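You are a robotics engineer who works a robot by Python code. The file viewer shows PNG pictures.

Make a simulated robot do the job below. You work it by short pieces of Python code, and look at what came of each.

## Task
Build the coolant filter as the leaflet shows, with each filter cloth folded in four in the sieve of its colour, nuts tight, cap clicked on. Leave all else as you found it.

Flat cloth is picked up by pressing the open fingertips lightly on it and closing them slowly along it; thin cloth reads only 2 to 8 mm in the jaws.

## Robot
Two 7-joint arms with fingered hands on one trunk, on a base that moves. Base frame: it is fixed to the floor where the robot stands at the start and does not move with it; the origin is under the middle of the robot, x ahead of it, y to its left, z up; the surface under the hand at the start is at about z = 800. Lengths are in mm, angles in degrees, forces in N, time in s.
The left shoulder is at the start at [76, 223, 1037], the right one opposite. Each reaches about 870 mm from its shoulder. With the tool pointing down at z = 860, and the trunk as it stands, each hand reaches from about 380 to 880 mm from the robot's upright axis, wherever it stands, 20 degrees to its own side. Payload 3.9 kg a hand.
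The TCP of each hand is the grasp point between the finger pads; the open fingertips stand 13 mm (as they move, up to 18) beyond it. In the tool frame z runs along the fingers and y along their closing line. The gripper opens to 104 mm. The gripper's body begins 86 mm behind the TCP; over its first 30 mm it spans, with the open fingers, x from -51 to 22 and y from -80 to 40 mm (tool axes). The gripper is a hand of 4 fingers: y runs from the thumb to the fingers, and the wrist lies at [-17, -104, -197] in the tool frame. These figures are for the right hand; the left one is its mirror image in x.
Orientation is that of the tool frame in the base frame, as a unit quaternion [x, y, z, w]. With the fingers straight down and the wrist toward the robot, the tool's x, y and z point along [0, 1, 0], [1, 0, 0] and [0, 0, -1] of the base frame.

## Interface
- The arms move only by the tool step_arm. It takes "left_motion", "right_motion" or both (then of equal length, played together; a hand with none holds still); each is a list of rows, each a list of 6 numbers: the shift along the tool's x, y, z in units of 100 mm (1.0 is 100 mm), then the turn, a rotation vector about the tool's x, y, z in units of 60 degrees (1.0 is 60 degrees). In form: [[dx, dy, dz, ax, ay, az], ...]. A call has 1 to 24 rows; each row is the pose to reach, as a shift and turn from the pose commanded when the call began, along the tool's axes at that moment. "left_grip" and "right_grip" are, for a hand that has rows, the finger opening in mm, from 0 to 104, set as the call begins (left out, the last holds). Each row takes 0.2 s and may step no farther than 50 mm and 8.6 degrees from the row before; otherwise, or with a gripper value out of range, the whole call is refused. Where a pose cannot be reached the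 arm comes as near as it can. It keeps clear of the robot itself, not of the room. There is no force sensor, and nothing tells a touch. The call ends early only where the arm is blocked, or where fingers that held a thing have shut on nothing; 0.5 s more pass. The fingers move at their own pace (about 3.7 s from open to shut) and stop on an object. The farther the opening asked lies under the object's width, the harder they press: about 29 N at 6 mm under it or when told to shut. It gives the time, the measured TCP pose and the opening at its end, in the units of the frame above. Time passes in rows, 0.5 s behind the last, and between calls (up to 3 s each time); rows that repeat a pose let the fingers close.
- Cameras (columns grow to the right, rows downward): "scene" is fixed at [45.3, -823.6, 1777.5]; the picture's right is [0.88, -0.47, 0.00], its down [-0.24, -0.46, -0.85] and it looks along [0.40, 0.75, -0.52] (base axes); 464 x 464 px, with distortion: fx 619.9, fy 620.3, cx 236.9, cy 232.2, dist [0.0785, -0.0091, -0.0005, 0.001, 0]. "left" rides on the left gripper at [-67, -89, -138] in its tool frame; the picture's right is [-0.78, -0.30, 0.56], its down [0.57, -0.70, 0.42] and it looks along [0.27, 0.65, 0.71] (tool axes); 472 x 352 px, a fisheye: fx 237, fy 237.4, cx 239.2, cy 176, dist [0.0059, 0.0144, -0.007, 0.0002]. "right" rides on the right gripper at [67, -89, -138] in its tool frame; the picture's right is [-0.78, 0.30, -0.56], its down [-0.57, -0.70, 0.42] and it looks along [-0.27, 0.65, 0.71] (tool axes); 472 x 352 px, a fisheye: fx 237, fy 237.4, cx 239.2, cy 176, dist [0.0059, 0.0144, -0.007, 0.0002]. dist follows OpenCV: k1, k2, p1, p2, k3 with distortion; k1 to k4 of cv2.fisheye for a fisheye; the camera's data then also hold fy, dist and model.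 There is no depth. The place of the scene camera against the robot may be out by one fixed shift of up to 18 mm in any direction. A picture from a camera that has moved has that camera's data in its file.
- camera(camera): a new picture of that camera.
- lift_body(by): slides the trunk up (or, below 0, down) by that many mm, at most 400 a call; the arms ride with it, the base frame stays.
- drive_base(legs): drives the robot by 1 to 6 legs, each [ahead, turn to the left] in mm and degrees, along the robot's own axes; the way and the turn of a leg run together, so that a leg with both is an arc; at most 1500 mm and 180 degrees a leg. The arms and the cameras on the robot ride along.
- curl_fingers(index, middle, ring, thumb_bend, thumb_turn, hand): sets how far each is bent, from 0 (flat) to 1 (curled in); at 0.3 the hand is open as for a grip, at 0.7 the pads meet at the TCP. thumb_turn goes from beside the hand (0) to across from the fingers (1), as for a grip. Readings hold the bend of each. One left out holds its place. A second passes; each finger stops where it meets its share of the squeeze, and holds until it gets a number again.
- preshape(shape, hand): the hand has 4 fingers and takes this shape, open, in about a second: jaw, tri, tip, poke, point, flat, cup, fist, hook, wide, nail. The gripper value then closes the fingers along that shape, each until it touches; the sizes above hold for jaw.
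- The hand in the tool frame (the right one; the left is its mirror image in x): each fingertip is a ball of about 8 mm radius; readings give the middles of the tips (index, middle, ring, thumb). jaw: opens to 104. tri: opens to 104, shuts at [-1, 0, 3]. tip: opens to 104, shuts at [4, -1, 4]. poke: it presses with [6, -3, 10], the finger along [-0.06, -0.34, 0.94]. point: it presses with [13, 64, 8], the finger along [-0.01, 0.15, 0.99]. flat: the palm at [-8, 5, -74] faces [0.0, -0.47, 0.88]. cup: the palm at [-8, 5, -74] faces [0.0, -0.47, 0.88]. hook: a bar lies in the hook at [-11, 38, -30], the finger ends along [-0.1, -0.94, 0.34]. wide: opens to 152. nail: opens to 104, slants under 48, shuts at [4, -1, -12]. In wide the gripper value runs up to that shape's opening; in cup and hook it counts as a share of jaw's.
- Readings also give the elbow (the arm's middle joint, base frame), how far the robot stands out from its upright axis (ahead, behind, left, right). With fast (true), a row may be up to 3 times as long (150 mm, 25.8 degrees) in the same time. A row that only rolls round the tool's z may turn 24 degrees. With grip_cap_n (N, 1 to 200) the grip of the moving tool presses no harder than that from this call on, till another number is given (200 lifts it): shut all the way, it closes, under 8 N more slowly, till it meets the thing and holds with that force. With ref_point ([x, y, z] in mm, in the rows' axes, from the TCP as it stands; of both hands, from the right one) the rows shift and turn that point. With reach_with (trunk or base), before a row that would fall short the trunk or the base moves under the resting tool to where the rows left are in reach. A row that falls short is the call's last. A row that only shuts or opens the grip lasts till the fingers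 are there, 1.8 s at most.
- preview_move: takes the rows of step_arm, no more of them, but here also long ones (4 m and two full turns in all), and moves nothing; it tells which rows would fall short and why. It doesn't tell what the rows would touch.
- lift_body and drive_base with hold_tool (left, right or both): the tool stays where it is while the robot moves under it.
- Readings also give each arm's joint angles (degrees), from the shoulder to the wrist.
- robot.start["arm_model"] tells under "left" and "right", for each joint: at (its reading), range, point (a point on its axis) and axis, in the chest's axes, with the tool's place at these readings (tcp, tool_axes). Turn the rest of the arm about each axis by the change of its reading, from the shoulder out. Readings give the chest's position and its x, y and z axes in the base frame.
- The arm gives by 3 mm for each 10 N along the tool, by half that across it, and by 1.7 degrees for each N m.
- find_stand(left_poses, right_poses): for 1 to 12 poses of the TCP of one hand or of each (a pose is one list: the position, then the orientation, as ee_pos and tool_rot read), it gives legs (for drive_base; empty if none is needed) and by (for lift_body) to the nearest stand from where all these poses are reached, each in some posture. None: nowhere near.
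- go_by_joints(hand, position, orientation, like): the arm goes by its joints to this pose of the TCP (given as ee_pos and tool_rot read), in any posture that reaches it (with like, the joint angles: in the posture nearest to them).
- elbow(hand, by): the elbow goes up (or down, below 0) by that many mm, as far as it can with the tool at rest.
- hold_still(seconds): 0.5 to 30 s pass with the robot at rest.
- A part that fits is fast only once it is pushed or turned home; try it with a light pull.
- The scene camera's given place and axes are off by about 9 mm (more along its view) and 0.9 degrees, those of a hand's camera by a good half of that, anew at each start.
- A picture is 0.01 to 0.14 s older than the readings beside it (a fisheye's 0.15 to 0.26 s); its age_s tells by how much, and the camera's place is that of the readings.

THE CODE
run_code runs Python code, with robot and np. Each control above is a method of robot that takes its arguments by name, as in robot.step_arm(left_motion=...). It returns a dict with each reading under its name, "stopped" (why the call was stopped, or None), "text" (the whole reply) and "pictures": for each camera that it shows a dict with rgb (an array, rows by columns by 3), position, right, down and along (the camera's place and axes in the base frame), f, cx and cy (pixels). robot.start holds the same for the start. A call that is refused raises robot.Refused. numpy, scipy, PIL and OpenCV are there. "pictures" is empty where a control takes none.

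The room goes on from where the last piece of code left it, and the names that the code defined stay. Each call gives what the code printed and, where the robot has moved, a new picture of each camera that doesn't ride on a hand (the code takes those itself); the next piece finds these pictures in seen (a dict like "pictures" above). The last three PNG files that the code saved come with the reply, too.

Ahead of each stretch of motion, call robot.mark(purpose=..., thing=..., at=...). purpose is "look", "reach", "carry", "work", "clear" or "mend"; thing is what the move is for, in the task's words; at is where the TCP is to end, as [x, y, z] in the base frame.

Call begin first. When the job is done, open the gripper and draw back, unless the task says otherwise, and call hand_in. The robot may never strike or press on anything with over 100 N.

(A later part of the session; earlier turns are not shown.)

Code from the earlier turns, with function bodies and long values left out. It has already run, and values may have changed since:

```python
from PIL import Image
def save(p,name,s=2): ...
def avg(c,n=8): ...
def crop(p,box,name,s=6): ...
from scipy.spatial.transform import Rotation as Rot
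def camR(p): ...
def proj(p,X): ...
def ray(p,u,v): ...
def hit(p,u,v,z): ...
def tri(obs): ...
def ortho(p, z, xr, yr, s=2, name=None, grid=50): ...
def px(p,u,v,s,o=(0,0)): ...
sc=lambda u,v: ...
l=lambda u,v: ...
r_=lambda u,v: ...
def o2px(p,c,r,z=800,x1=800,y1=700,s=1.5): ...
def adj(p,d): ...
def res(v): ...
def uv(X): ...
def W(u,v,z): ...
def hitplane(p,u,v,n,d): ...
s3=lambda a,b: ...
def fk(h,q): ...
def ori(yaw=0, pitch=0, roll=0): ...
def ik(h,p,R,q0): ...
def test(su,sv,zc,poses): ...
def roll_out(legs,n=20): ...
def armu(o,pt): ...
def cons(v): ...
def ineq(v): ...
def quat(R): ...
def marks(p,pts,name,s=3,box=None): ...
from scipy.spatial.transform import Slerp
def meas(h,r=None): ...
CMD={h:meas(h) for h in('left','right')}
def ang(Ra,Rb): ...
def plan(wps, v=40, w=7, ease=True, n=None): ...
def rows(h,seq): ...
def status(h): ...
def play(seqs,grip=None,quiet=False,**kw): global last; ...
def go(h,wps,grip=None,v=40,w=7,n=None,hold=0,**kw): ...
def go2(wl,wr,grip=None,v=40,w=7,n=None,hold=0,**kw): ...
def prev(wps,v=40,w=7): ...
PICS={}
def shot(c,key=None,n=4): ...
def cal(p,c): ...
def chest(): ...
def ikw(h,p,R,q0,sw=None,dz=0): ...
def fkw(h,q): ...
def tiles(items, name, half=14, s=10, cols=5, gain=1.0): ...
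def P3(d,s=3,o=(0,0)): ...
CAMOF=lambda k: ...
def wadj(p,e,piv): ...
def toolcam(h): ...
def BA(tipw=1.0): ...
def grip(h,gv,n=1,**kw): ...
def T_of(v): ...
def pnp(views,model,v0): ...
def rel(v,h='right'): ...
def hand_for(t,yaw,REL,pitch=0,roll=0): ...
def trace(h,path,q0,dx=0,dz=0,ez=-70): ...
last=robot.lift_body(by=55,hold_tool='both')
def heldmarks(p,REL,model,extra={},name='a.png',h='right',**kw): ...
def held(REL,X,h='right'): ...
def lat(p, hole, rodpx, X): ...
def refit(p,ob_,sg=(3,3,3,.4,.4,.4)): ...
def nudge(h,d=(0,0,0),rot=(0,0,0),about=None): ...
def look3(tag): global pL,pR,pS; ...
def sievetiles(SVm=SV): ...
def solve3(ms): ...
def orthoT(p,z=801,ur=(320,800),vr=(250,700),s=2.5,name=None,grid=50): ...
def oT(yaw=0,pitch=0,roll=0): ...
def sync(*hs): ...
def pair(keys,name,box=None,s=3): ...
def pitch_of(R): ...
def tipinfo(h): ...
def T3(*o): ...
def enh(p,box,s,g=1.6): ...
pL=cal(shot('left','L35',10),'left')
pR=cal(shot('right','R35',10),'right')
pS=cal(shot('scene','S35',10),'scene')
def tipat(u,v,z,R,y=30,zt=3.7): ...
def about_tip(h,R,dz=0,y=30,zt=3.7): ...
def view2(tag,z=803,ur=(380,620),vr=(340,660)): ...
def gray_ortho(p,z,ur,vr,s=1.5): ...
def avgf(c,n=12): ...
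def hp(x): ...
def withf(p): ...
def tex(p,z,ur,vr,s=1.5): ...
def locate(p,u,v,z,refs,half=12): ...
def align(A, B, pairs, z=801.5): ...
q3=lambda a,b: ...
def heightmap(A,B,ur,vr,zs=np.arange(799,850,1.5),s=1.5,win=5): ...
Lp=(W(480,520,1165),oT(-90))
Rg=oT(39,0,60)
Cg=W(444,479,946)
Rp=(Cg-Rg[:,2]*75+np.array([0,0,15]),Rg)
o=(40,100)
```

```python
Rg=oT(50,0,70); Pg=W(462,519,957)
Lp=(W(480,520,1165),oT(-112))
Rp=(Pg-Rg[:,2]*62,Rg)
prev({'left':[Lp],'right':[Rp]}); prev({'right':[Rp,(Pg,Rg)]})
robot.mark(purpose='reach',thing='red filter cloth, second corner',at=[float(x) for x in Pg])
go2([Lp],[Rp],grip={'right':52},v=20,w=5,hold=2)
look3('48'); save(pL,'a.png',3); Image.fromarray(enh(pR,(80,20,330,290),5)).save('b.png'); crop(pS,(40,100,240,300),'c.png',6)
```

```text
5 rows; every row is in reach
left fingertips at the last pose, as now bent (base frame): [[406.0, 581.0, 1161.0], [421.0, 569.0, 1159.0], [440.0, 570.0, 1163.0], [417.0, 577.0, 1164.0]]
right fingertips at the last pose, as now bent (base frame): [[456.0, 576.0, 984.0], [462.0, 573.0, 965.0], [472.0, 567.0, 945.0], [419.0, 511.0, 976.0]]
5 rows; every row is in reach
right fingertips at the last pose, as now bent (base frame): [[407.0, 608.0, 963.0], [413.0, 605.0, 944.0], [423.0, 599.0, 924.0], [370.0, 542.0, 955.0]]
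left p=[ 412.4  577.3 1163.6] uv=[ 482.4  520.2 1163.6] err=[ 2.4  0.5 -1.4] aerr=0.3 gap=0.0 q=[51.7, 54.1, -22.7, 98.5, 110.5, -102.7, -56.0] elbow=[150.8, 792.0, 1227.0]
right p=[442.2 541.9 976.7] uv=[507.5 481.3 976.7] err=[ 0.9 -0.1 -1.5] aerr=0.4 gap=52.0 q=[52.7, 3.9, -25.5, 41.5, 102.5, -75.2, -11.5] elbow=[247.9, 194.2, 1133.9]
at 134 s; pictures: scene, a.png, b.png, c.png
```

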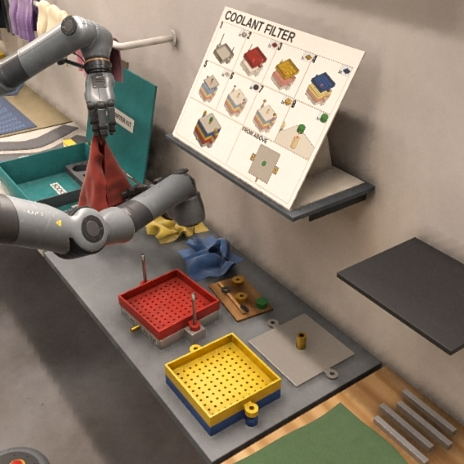

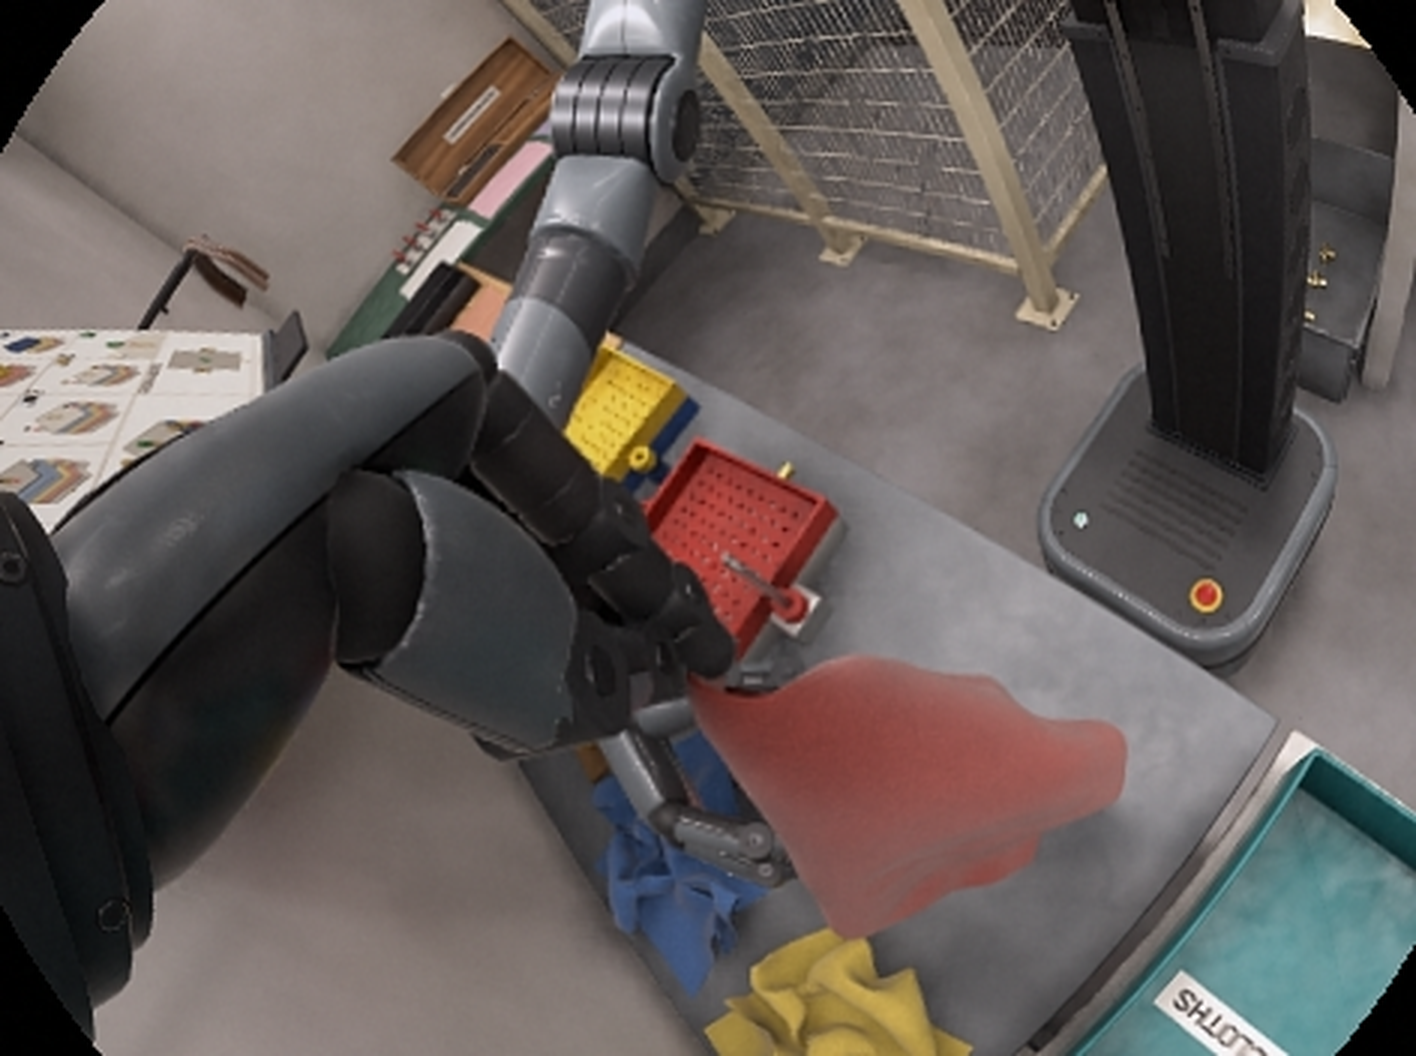

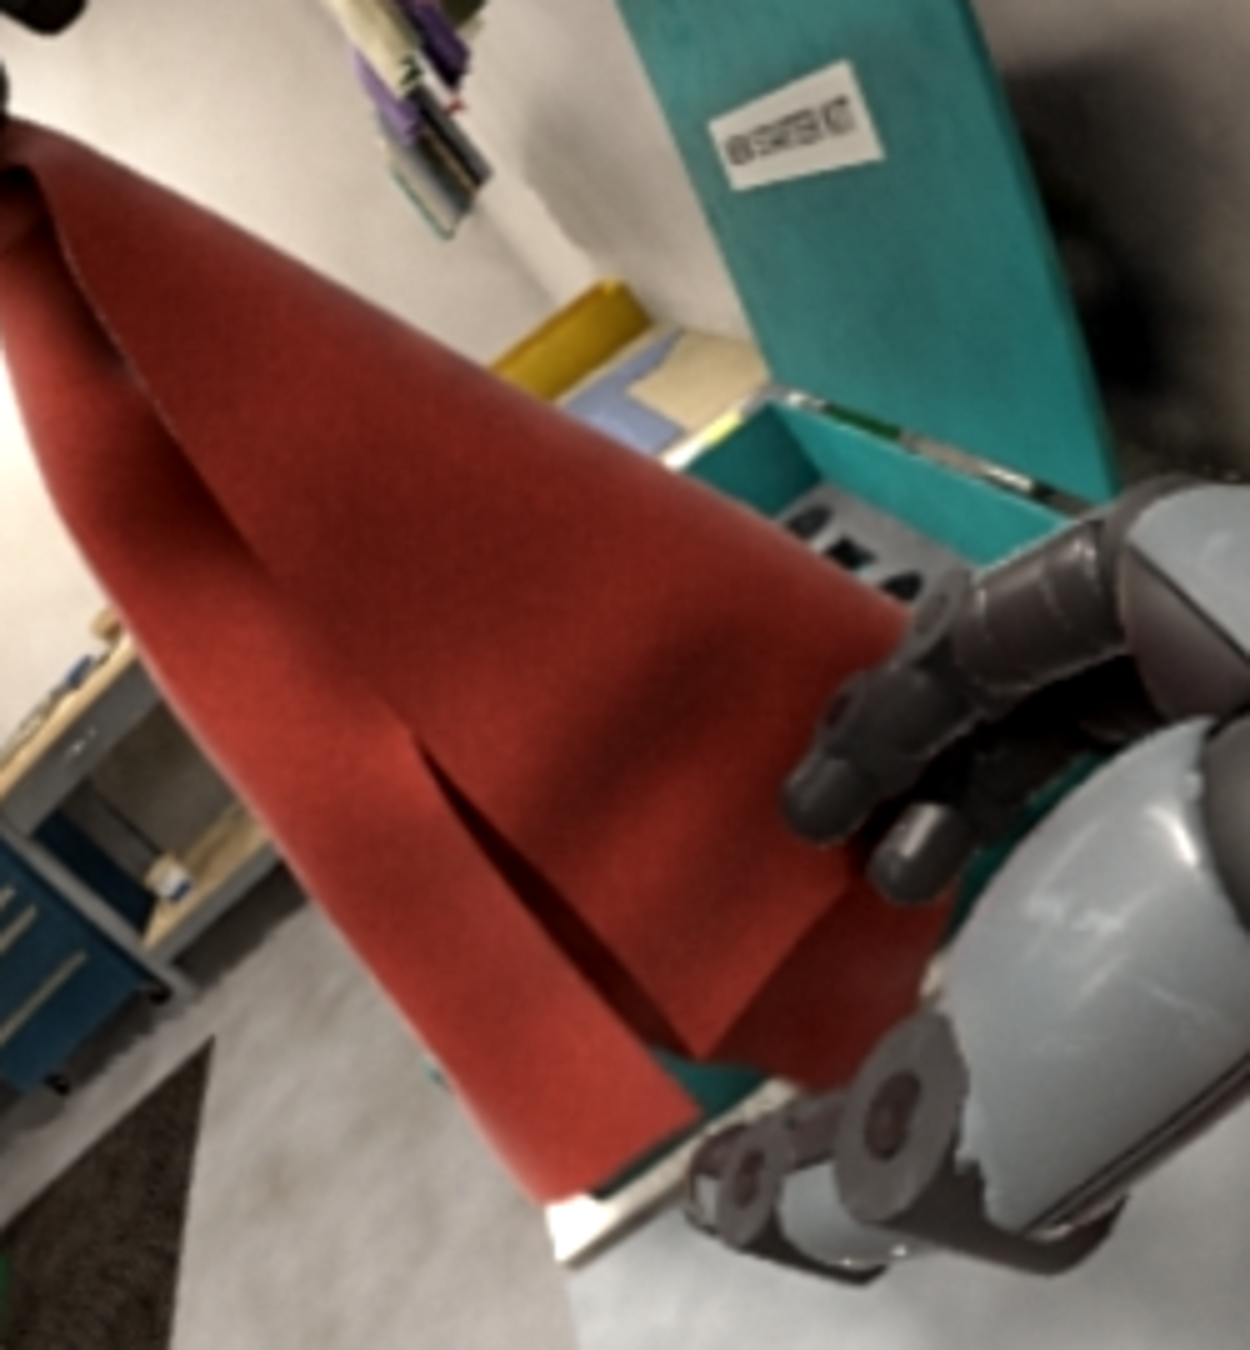

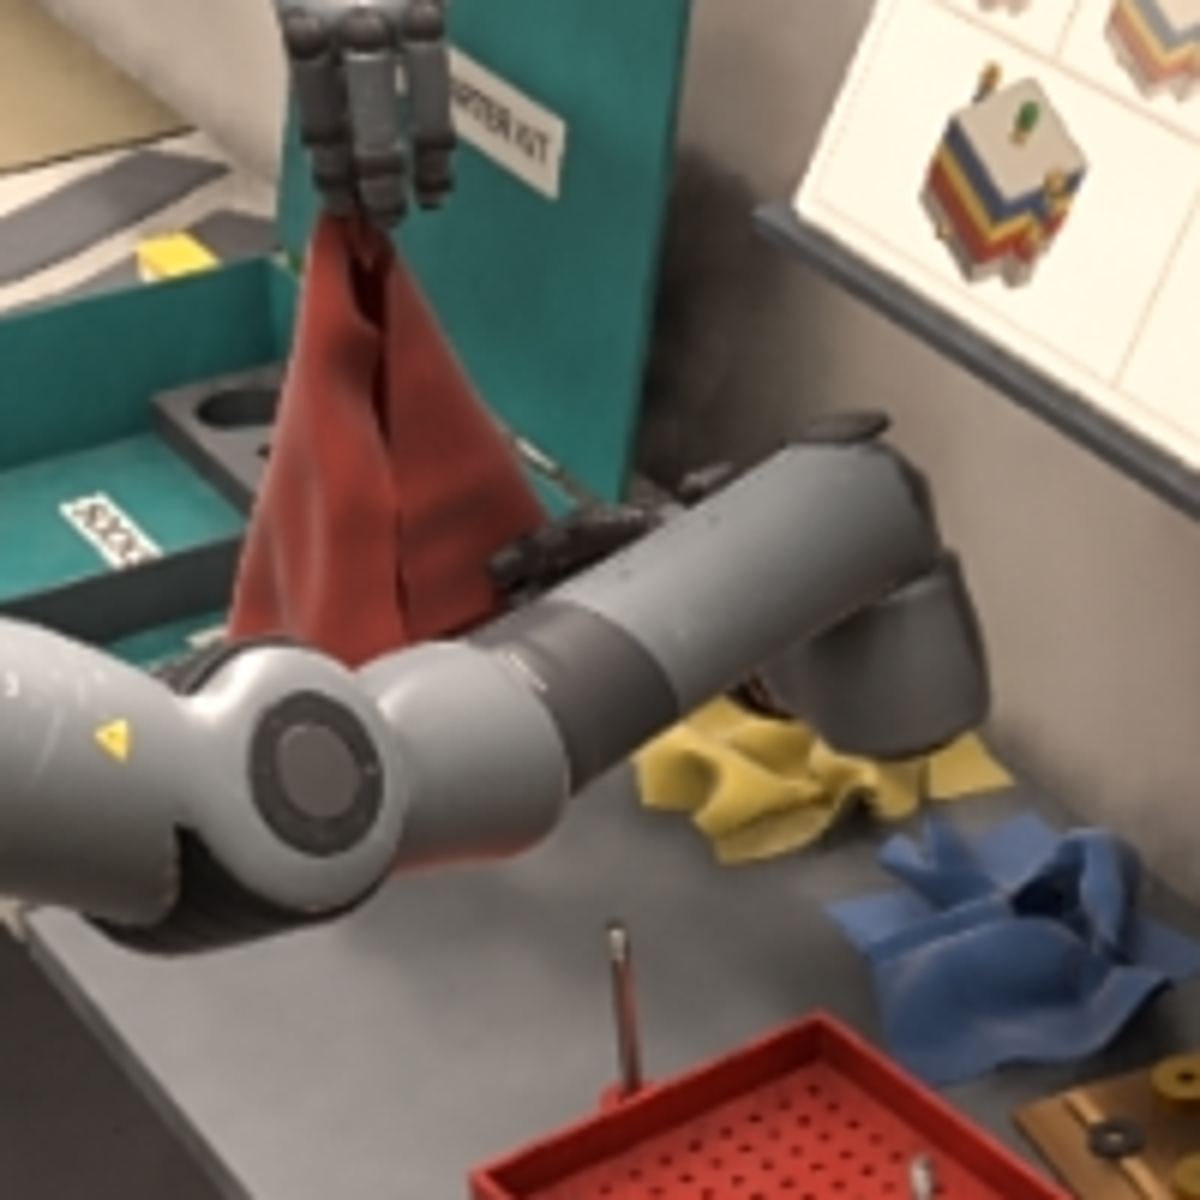

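```python
def moved(p,T0,T1):
    Q=T1[1]@T0[1].T; q=dict(p); q['position']=T1[0]+Q@(np.array(p['position'])-T0[0])
    for a in('right','down','along'): q[a]=Q@np.array(p[a])
    return q
T0=PICS['L47']['tcp']; T1=PICS['L48']['tcp']
R47=moved(cal(PICS['R47'],'right'),T0,T1); S47=moved(cal(PICS['S47'],'scene'),T0,T1)
o=(80,20)
print('CR',T3(px(R47,680,627,3),px(pR,705,1112,5,o)),T3(px(R47,680,627,3),px(pR,705,1112,5,o),px(S47,417,675,6,(40,100))))
print('bend',T3(px(R47,590,713,3),px(pR,545,1205,5,o)))
for z in (930,940,950): print(z,'CR',uv(hit(*px(pR,705,1112,5,o),z)),'CL',uv(hit(*px(pR,700,1057,5,o),z)))
print(uv(pR['position']))
t,R=meas('right'); print([uv(t+R@np.array(x)) for x in last['right_fingertips']])
```

```text
CR (array([474.4, 496.1, 956.3]), array([0.7, 0.7])) (array([473.3, 503.7, 949.2]), array([4.6, 2. , 3.4]))
bend (array([432. , 511.9, 949.9]), array([0.8, 0.8]))
930 CR [463.4 528.7 930. ] CL [466.8 545.1 930. ]
940 CR [467.5 516.7 940. ] CL [470.7 532.1 940. ]
950 CR [471.6 504.8 950. ] CL [474.6 519.1 950. ]
[ 528.4  339.6 1088.2]
[array([523.5, 512. , 985. ]), array([529.4, 507.1, 964.4]), array([536.8, 501.4, 946.2]), array([483. , 457.2, 976.3])]
at 134 s; pictures: none, as the robot has not moved
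```

```python
Pg=W(450,510,964)
robot.mark(purpose='reach',thing='red filter cloth, second corner',at=[float(x) for x in Pg])
go('right',(Pg,Rg),grip=48,v=14,hold=1)
look3('49'); Image.fromarray(enh(pR,(100,60,330,300),5)).save('b.png'); crop(pS,(40,100,240,300),'c.png',5)
```

```text
right p=[382.  562.8 962.3] uv=[450.4 509.7 962.3] err=[ 0.5 -0.2 -1.7] aerr=0.4 gap=47.6 q=[39.8, 6.6, -32.5, 63.7, 99.2, -67.8, -2.5] elbow=[209.9, 164.0, 1084.0]
at 136 s; pictures: scene, b.png, c.png
```

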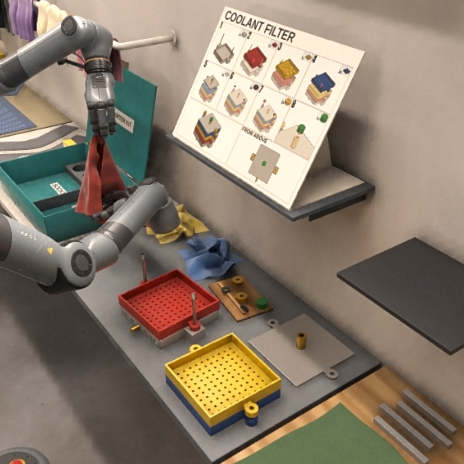

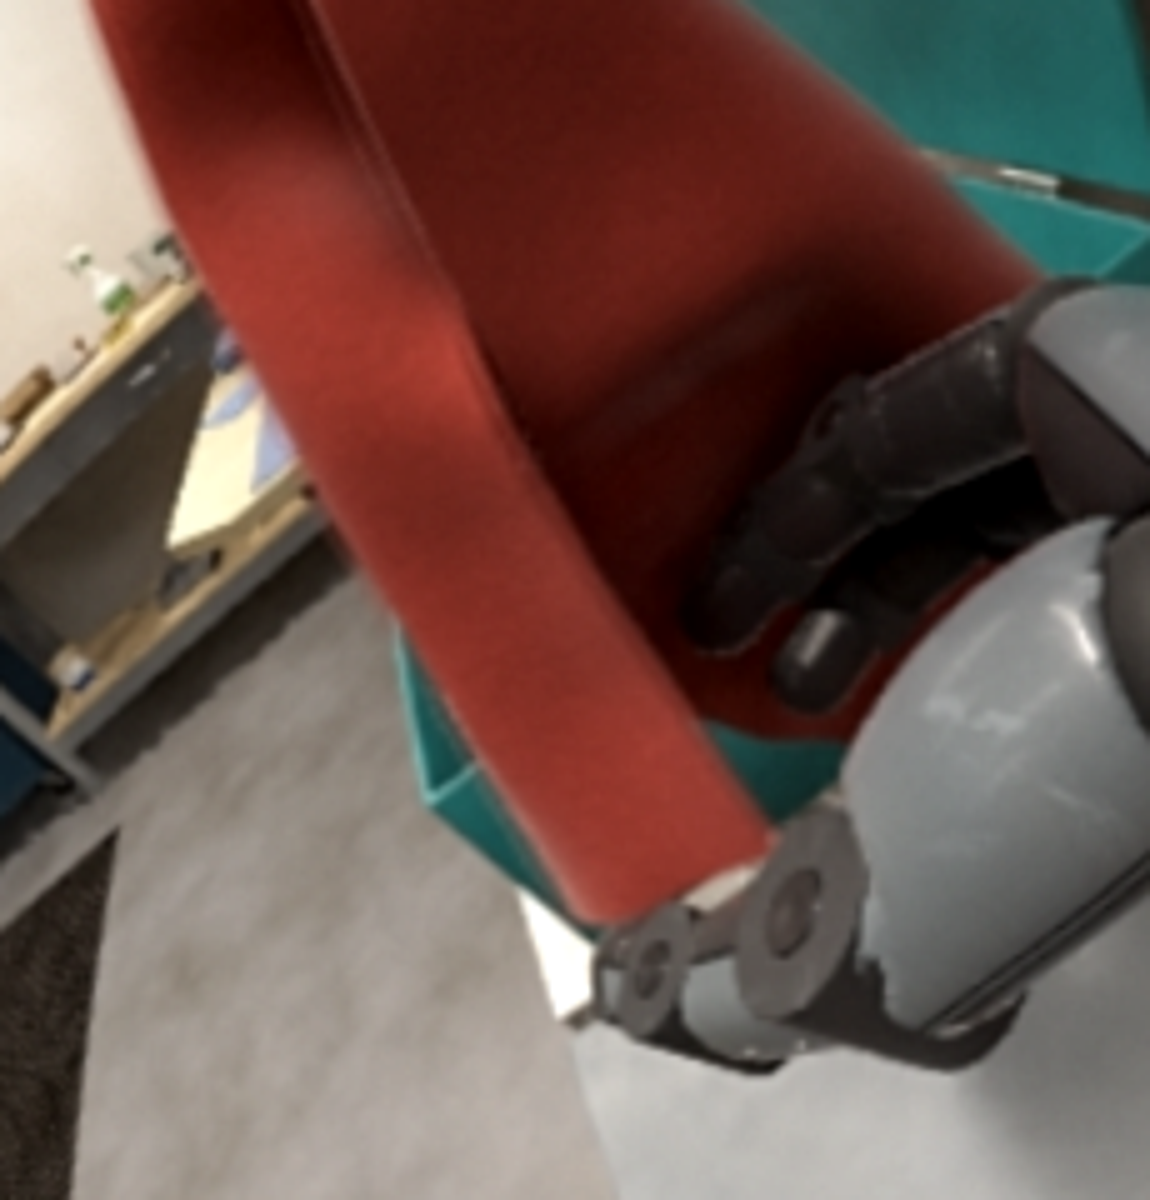

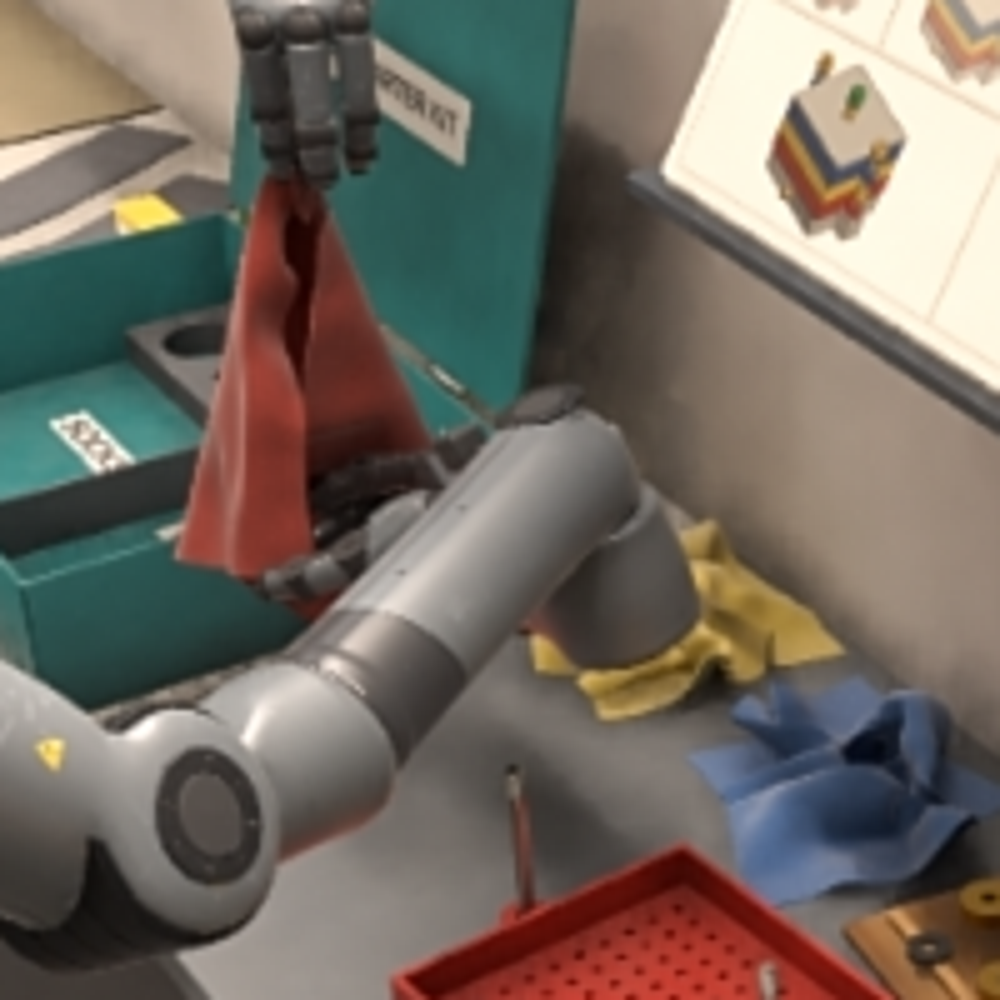

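```python
R48=cal(PICS['R48'],'right'); t,R=meas('right')
for nm,a,b in [('CR',(705,1112),(781,840)),('bend',(545,1205),(600,925))]:
    X,rs=tri([px(R48,*a,5,(80,20)),px(pR,*b,5,(100,60))]); print(nm,uv(X),rs,'hand',(R.T@(X-t)).round(1))
for z in (935,945,955):
    X=hit(*px(pR,781,840,5,(100,60)),z); print(z,uv(X),(R.T@(X-t)).round(1))
X,rs=tri([px(pS,235,575,5,(40,100)),px(pR,600,925,5,(100,60))]); print(uv(X),rs,(R.T@(X-t)).round(1))
marks(pR,{'tcp':t,'i':t+R@[7,8,4],'m':t+R@[-11,8,4],'th':t+R@[0,-9,3]},'a.png',5,(100,60,330,300))
```

```text
CR [441.  590.5 875.2] [2.5 2.5] hand [-61.6  56.3  85.1]
bend [397.6 572.9 900. ] [0.3 0.3] hand [-31.1  14.7  97.4]
935 [449.9 521.1 935. ] [-23.    8.5  16.5]
945 [451.5 510.1 945. ] [-16.5   1.    5.3]
955 [453. 499. 955.] [-9.9 -6.4 -5.8]
[419.9 511.  953.8] [0.8 0.8] [  0.1 -18.6  25.6]
at 136 s; pictures: a.png
```

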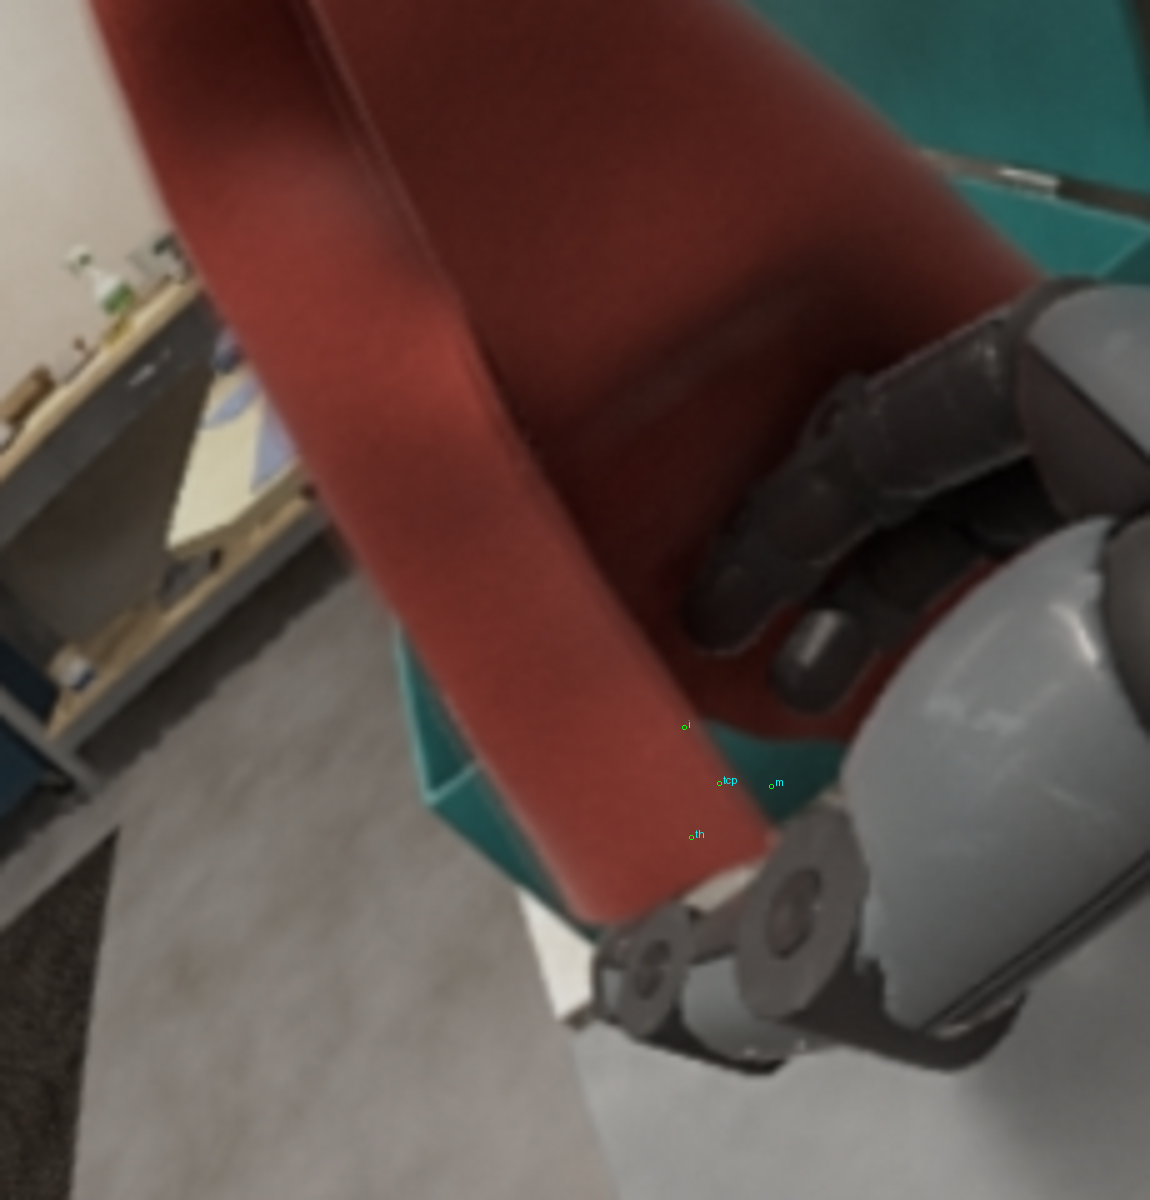

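```python
Pg=W(434,502,964)
robot.mark(purpose='reach',thing='red filter cloth, second corner',at=[float(x) for x in Pg])
go('right',(Pg,Rg),v=8,hold=1)
look3('50'); t,R=meas('right'); marks(pR,{'tcp':t,'i':t+R@[7,8,4],'m':t+R@[-11,8,4],'th':t+R@[0,-9,3]},'a.png',5,(100,60,330,300)); crop(pS,(50,140,170,260),'c.png',8)
```

```text
right p=[367.4 552.6 962.7] uv=[434.6 501.4 962.7] err=[ 0.7 -0.5 -1.3] aerr=0.4 gap=47.6 q=[37.4, 11.2, -36.5, 70.6, 102.1, -65.1, -0.4] elbow=[205.1, 139.0, 1077.1]
at 138 s; pictures: scene, a.png, c.png
```

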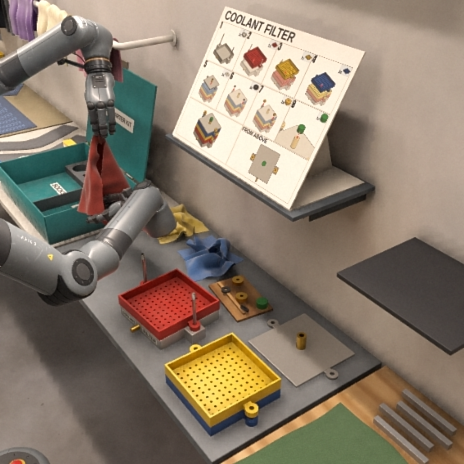

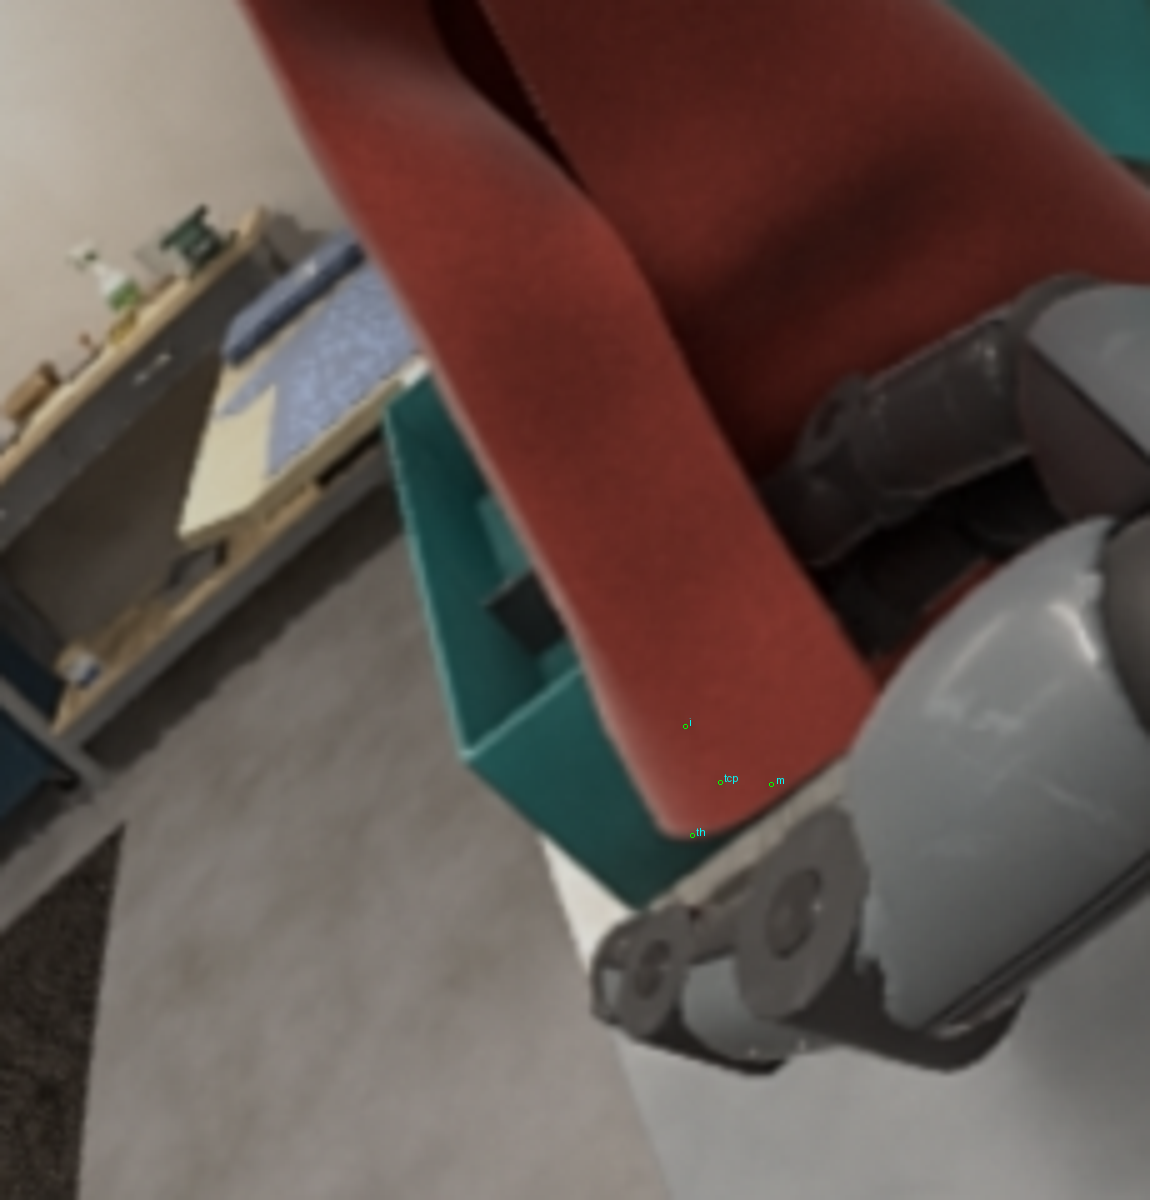

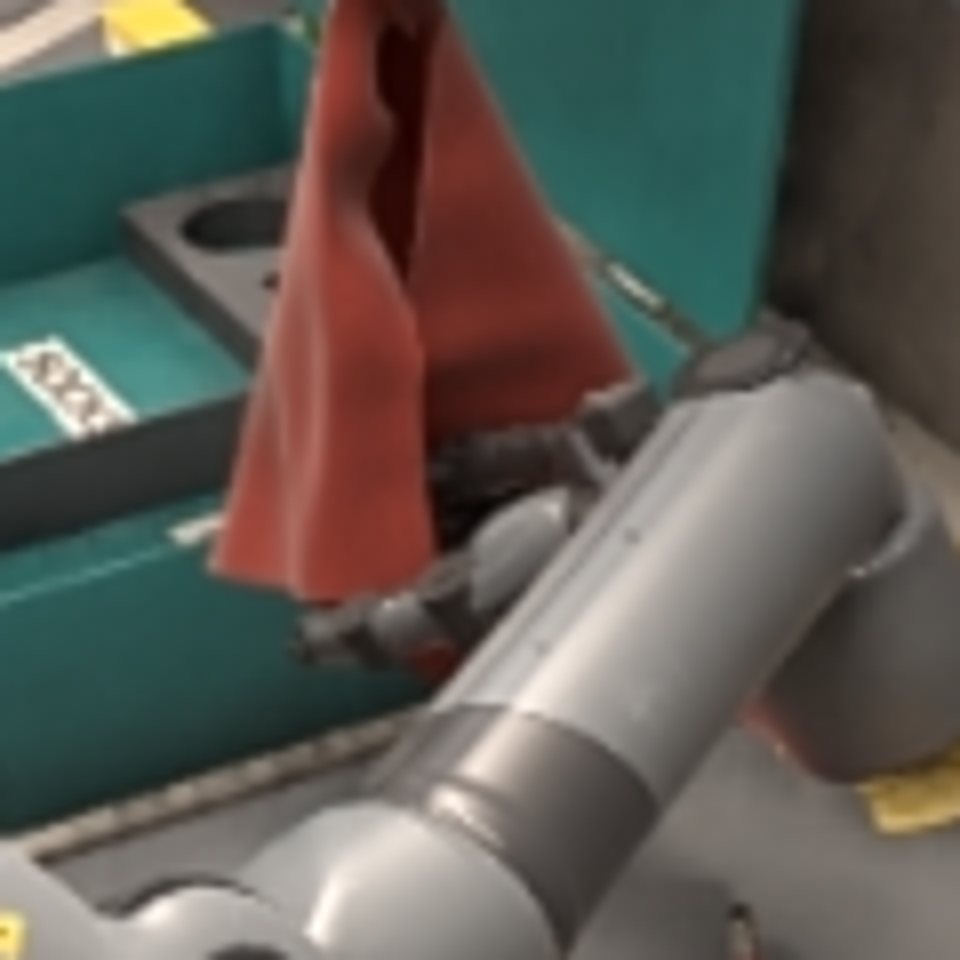

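```python
X,rs=tri([px(pS,308,600,8,(50,140)),px(pR,690,838,5,(100,60))]); print(uv(X),rs,(R.T@(X-t)).round(1))
dz=float(np.clip(X[2]+19-t[2],0,14)); print(dz)
robot.mark(purpose='reach',thing='red filter cloth, second corner',at=[float(x) for x in Pg+[0,0,dz]])
go('right',(Pg+W(2,2,dz),Rg),grip=0,n=3,hold=7)
look3('51'); t,R=meas('right'); marks(pR,{'tcp':t},'a.png',5,(100,60,330,300)); crop(pS,(50,140,170,260),'c.png',8); print(last['right_fingertips'])
```

```text
[423.3 508.6 953.3] [1.5 1.5] [-4.4 -1.7 15.7]
9.599999999999909
right p=[369.  554.5 972.1] uv=[436.5 503.1 972.1] err=[ 0.6 -0.8 -1.5] aerr=0.4 gap=0.0 q=[37.9, 11.4, -36.3, 71.6, 101.9, -65.0, 1.0] elbow=[207.0, 139.1, 1079.0]
[[7.0, 0.7, 3.1], [-11.1, 3.3, 4.6], [-28.9, 0.2, 0.1], [-1.4, -9.6, 2.9]]
at 142 s; pictures: scene, a.png, c.png
```

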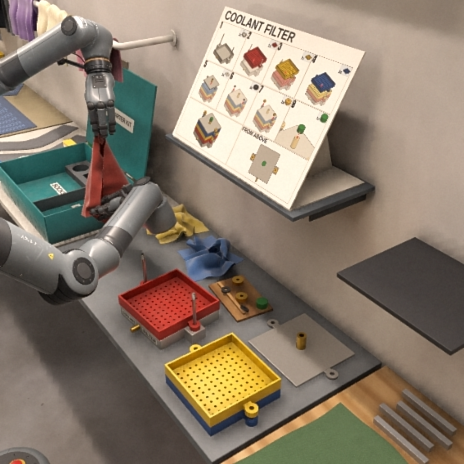

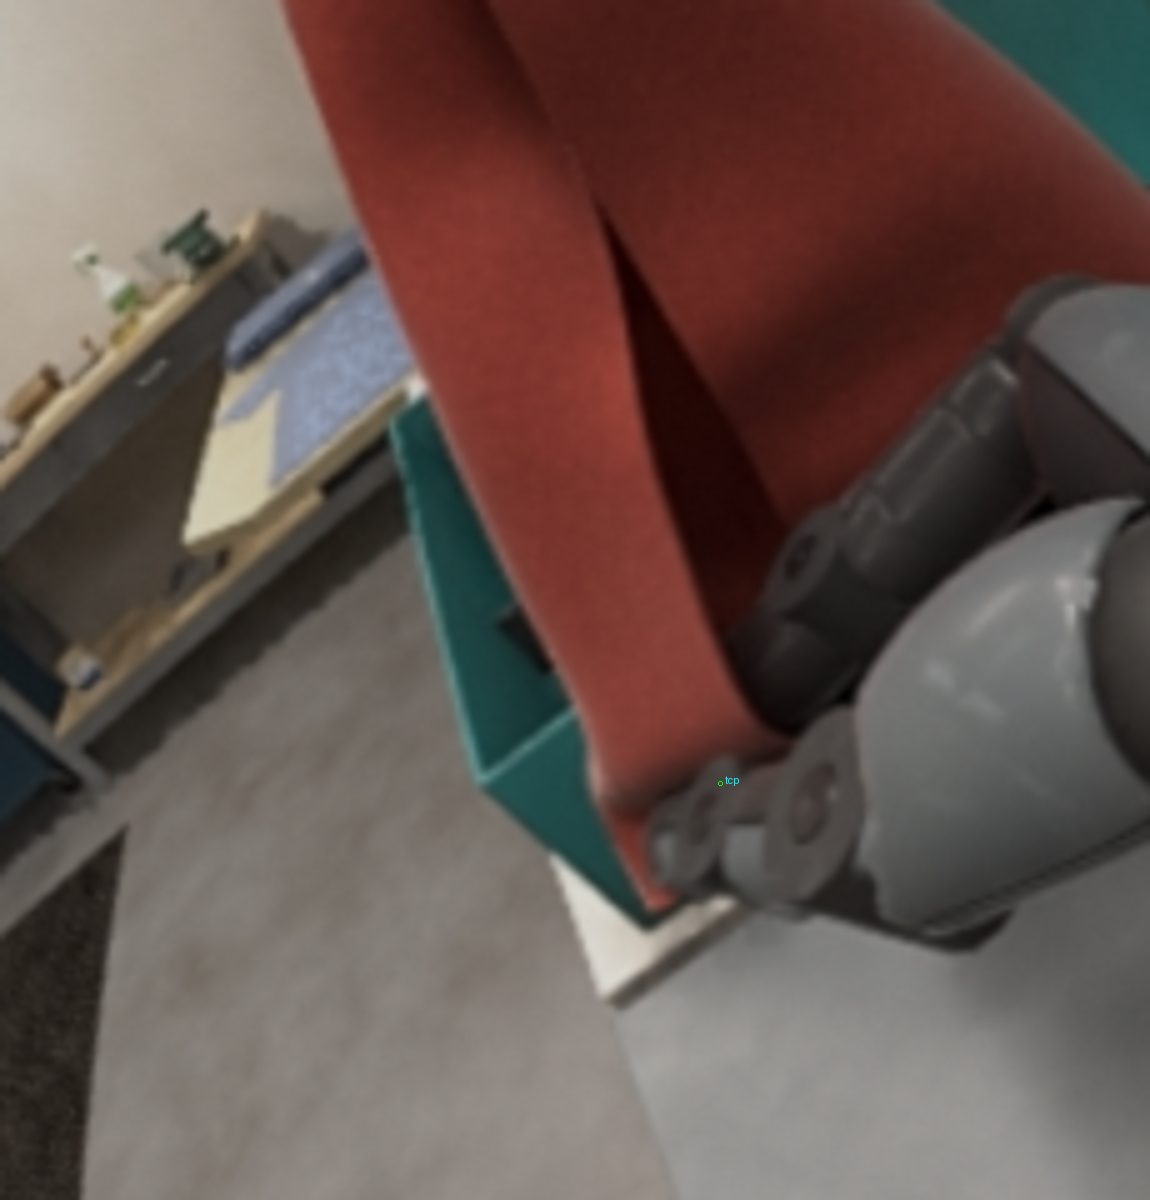

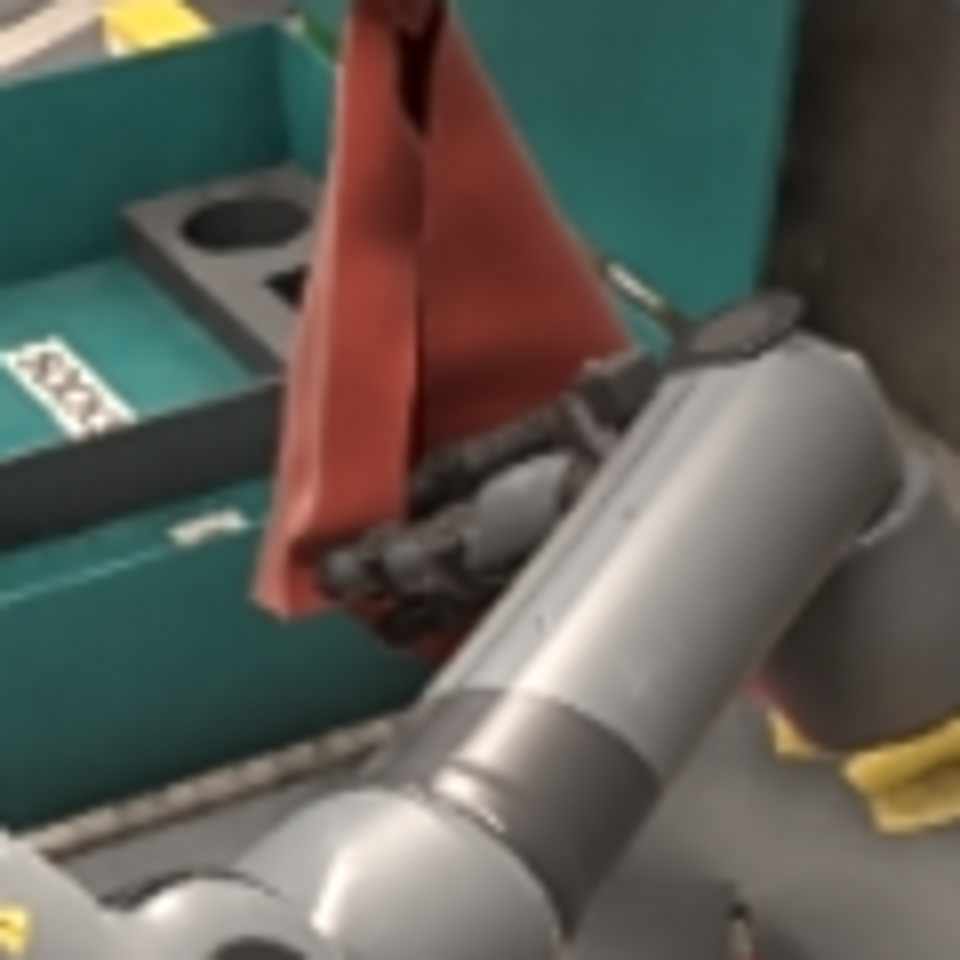

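```python
pl0,Rl0=CMD['left']; pr0,Rr0=CMD['right']
m0=(pl0+pr0)/2; d0=(pl0-pr0); L0=np.linalg.norm(d0); d0/=L0
m1=W(535,492,1062); d1=W(0.06,1,0); d1/=np.linalg.norm(d1)
Rl1=oT(0); Rr1=oT(0,0,5)
sl=Slerp([0,1],Rot.from_matrix([Rl0,Rl1])); sr=Slerp([0,1],Rot.from_matrix([Rr0,Rr1]))
wl=[];wr=[]
for s_ in np.linspace(0,1,7)[1:]:
    om=np.arccos(d0@d1); d=(np.sin((1-s_)*om)*d0+np.sin(s_*om)*d1)/np.sin(om)
    L=192-14*np.sin(np.pi*s_)+ (L0-192)*(1-s_)
    m=m0+(m1-m0)*s_**1.5+np.array([0,0,22*np.sin(np.pi*s_)])
    wl.append((m+d*L/2,sl(s_).as_matrix())); wr.append((m-d*L/2,sr(s_).as_matrix()))
for a,b in zip(wl,wr):
    wa=a[0]+a[1]@[17,-104,-197]; wb=b[0]+b[1]@[-17,-104,-197]; ca=a[0]+a[1]@[-67,-89,-138]; cb=b[0]+b[1]@[67,-89,-138]
    print(uv(a[0]),uv(b[0]),'wrists',uv(wa),uv(wb),'cams',round(np.linalg.norm(ca-cb)))
prev({'left':wl,'right':wr},v=30,w=6)
```

```text
[ 484.6  541.  1166.8] [441.9 480.3 992.8] wrists [ 507.6  643.9 1363.8] [ 489.4  282.3 1084.9] cams 324
[ 492.5  557.8 1161.4] [ 453.1  458.5 1012.5] wrists [ 481.4  662.6 1358.4] [ 466.8  276.2 1140.8] cams 292
[ 502.5  570.8 1148. ] [ 467.9  439.1 1029.5] wrists [ 458.4  666.5 1345. ] [ 447.9  282.5 1187.6] cams 246
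[ 514.1  580.4 1126.2] [ 485.7  421.8 1042.5] wrists [ 441.7  657.  1323.2] [ 433.7  299.9 1222.3] cams 190
[ 526.9  586.4 1096.8] [ 506.2  407.1 1052.7] wrists [ 433.8  635.8 1293.8] [ 425.6  326.8 1244.9] cams 130
[ 540.7  587.8 1062. ] [ 529.3  396.2 1062. ] wrists [ 436.7  604.8 1259. ] [ 425.3  362.1 1256.8] cams 71
20 rows; every row is in reach
left fingertips at the last pose, as now bent (base frame): [[462.0, 646.0, 1059.0], [467.0, 664.0, 1056.0], [459.0, 681.0, 1060.0], [462.0, 657.0, 1061.0]]
right fingertips at the last pose, as now bent (base frame): [[476.0, 467.0, 1057.0], [480.0, 450.0, 1055.0], [479.0, 431.0, 1058.0], [469.0, 457.0, 1057.0]]
at 145 s; pictures: scene
```

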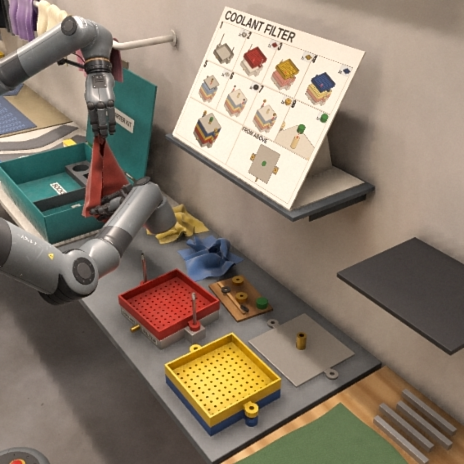

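```python
robot.mark(purpose='carry',thing='red filter cloth',at=[float(x) for x in wr[-1][0]])
go2(wl,wr,v=30,w=6,hold=2)
look3('52'); pair(['L52','R52'],'a.png',(60,0,412,352),2); crop(pS,(40,100,240,300),'c.png',6)
```

```text
left p=[ 463.3  652.  1060.7] uv=[ 542.4  587.8 1060.7] err=[ 1.6  0.2 -1.3] aerr=0.4 gap=0.0 q=[29.7, 64.4, -32.9, 120.2, 42.1, -75.0, 53.5] elbow=[62.0, 831.0, 1190.9]
right p=[ 476.   459.7 1059.7] uv=[ 530.6  395.5 1059.7] err=[ 1.4 -0.5 -2.3] aerr=0.4 gap=0.0 q=[55.6, 27.7, -58.3, 105.3, 28.7, -88.4, 75.9] elbow=[268.8, 93.0, 1163.0]
at 150 s; pictures: scene, a.png, c.png
```

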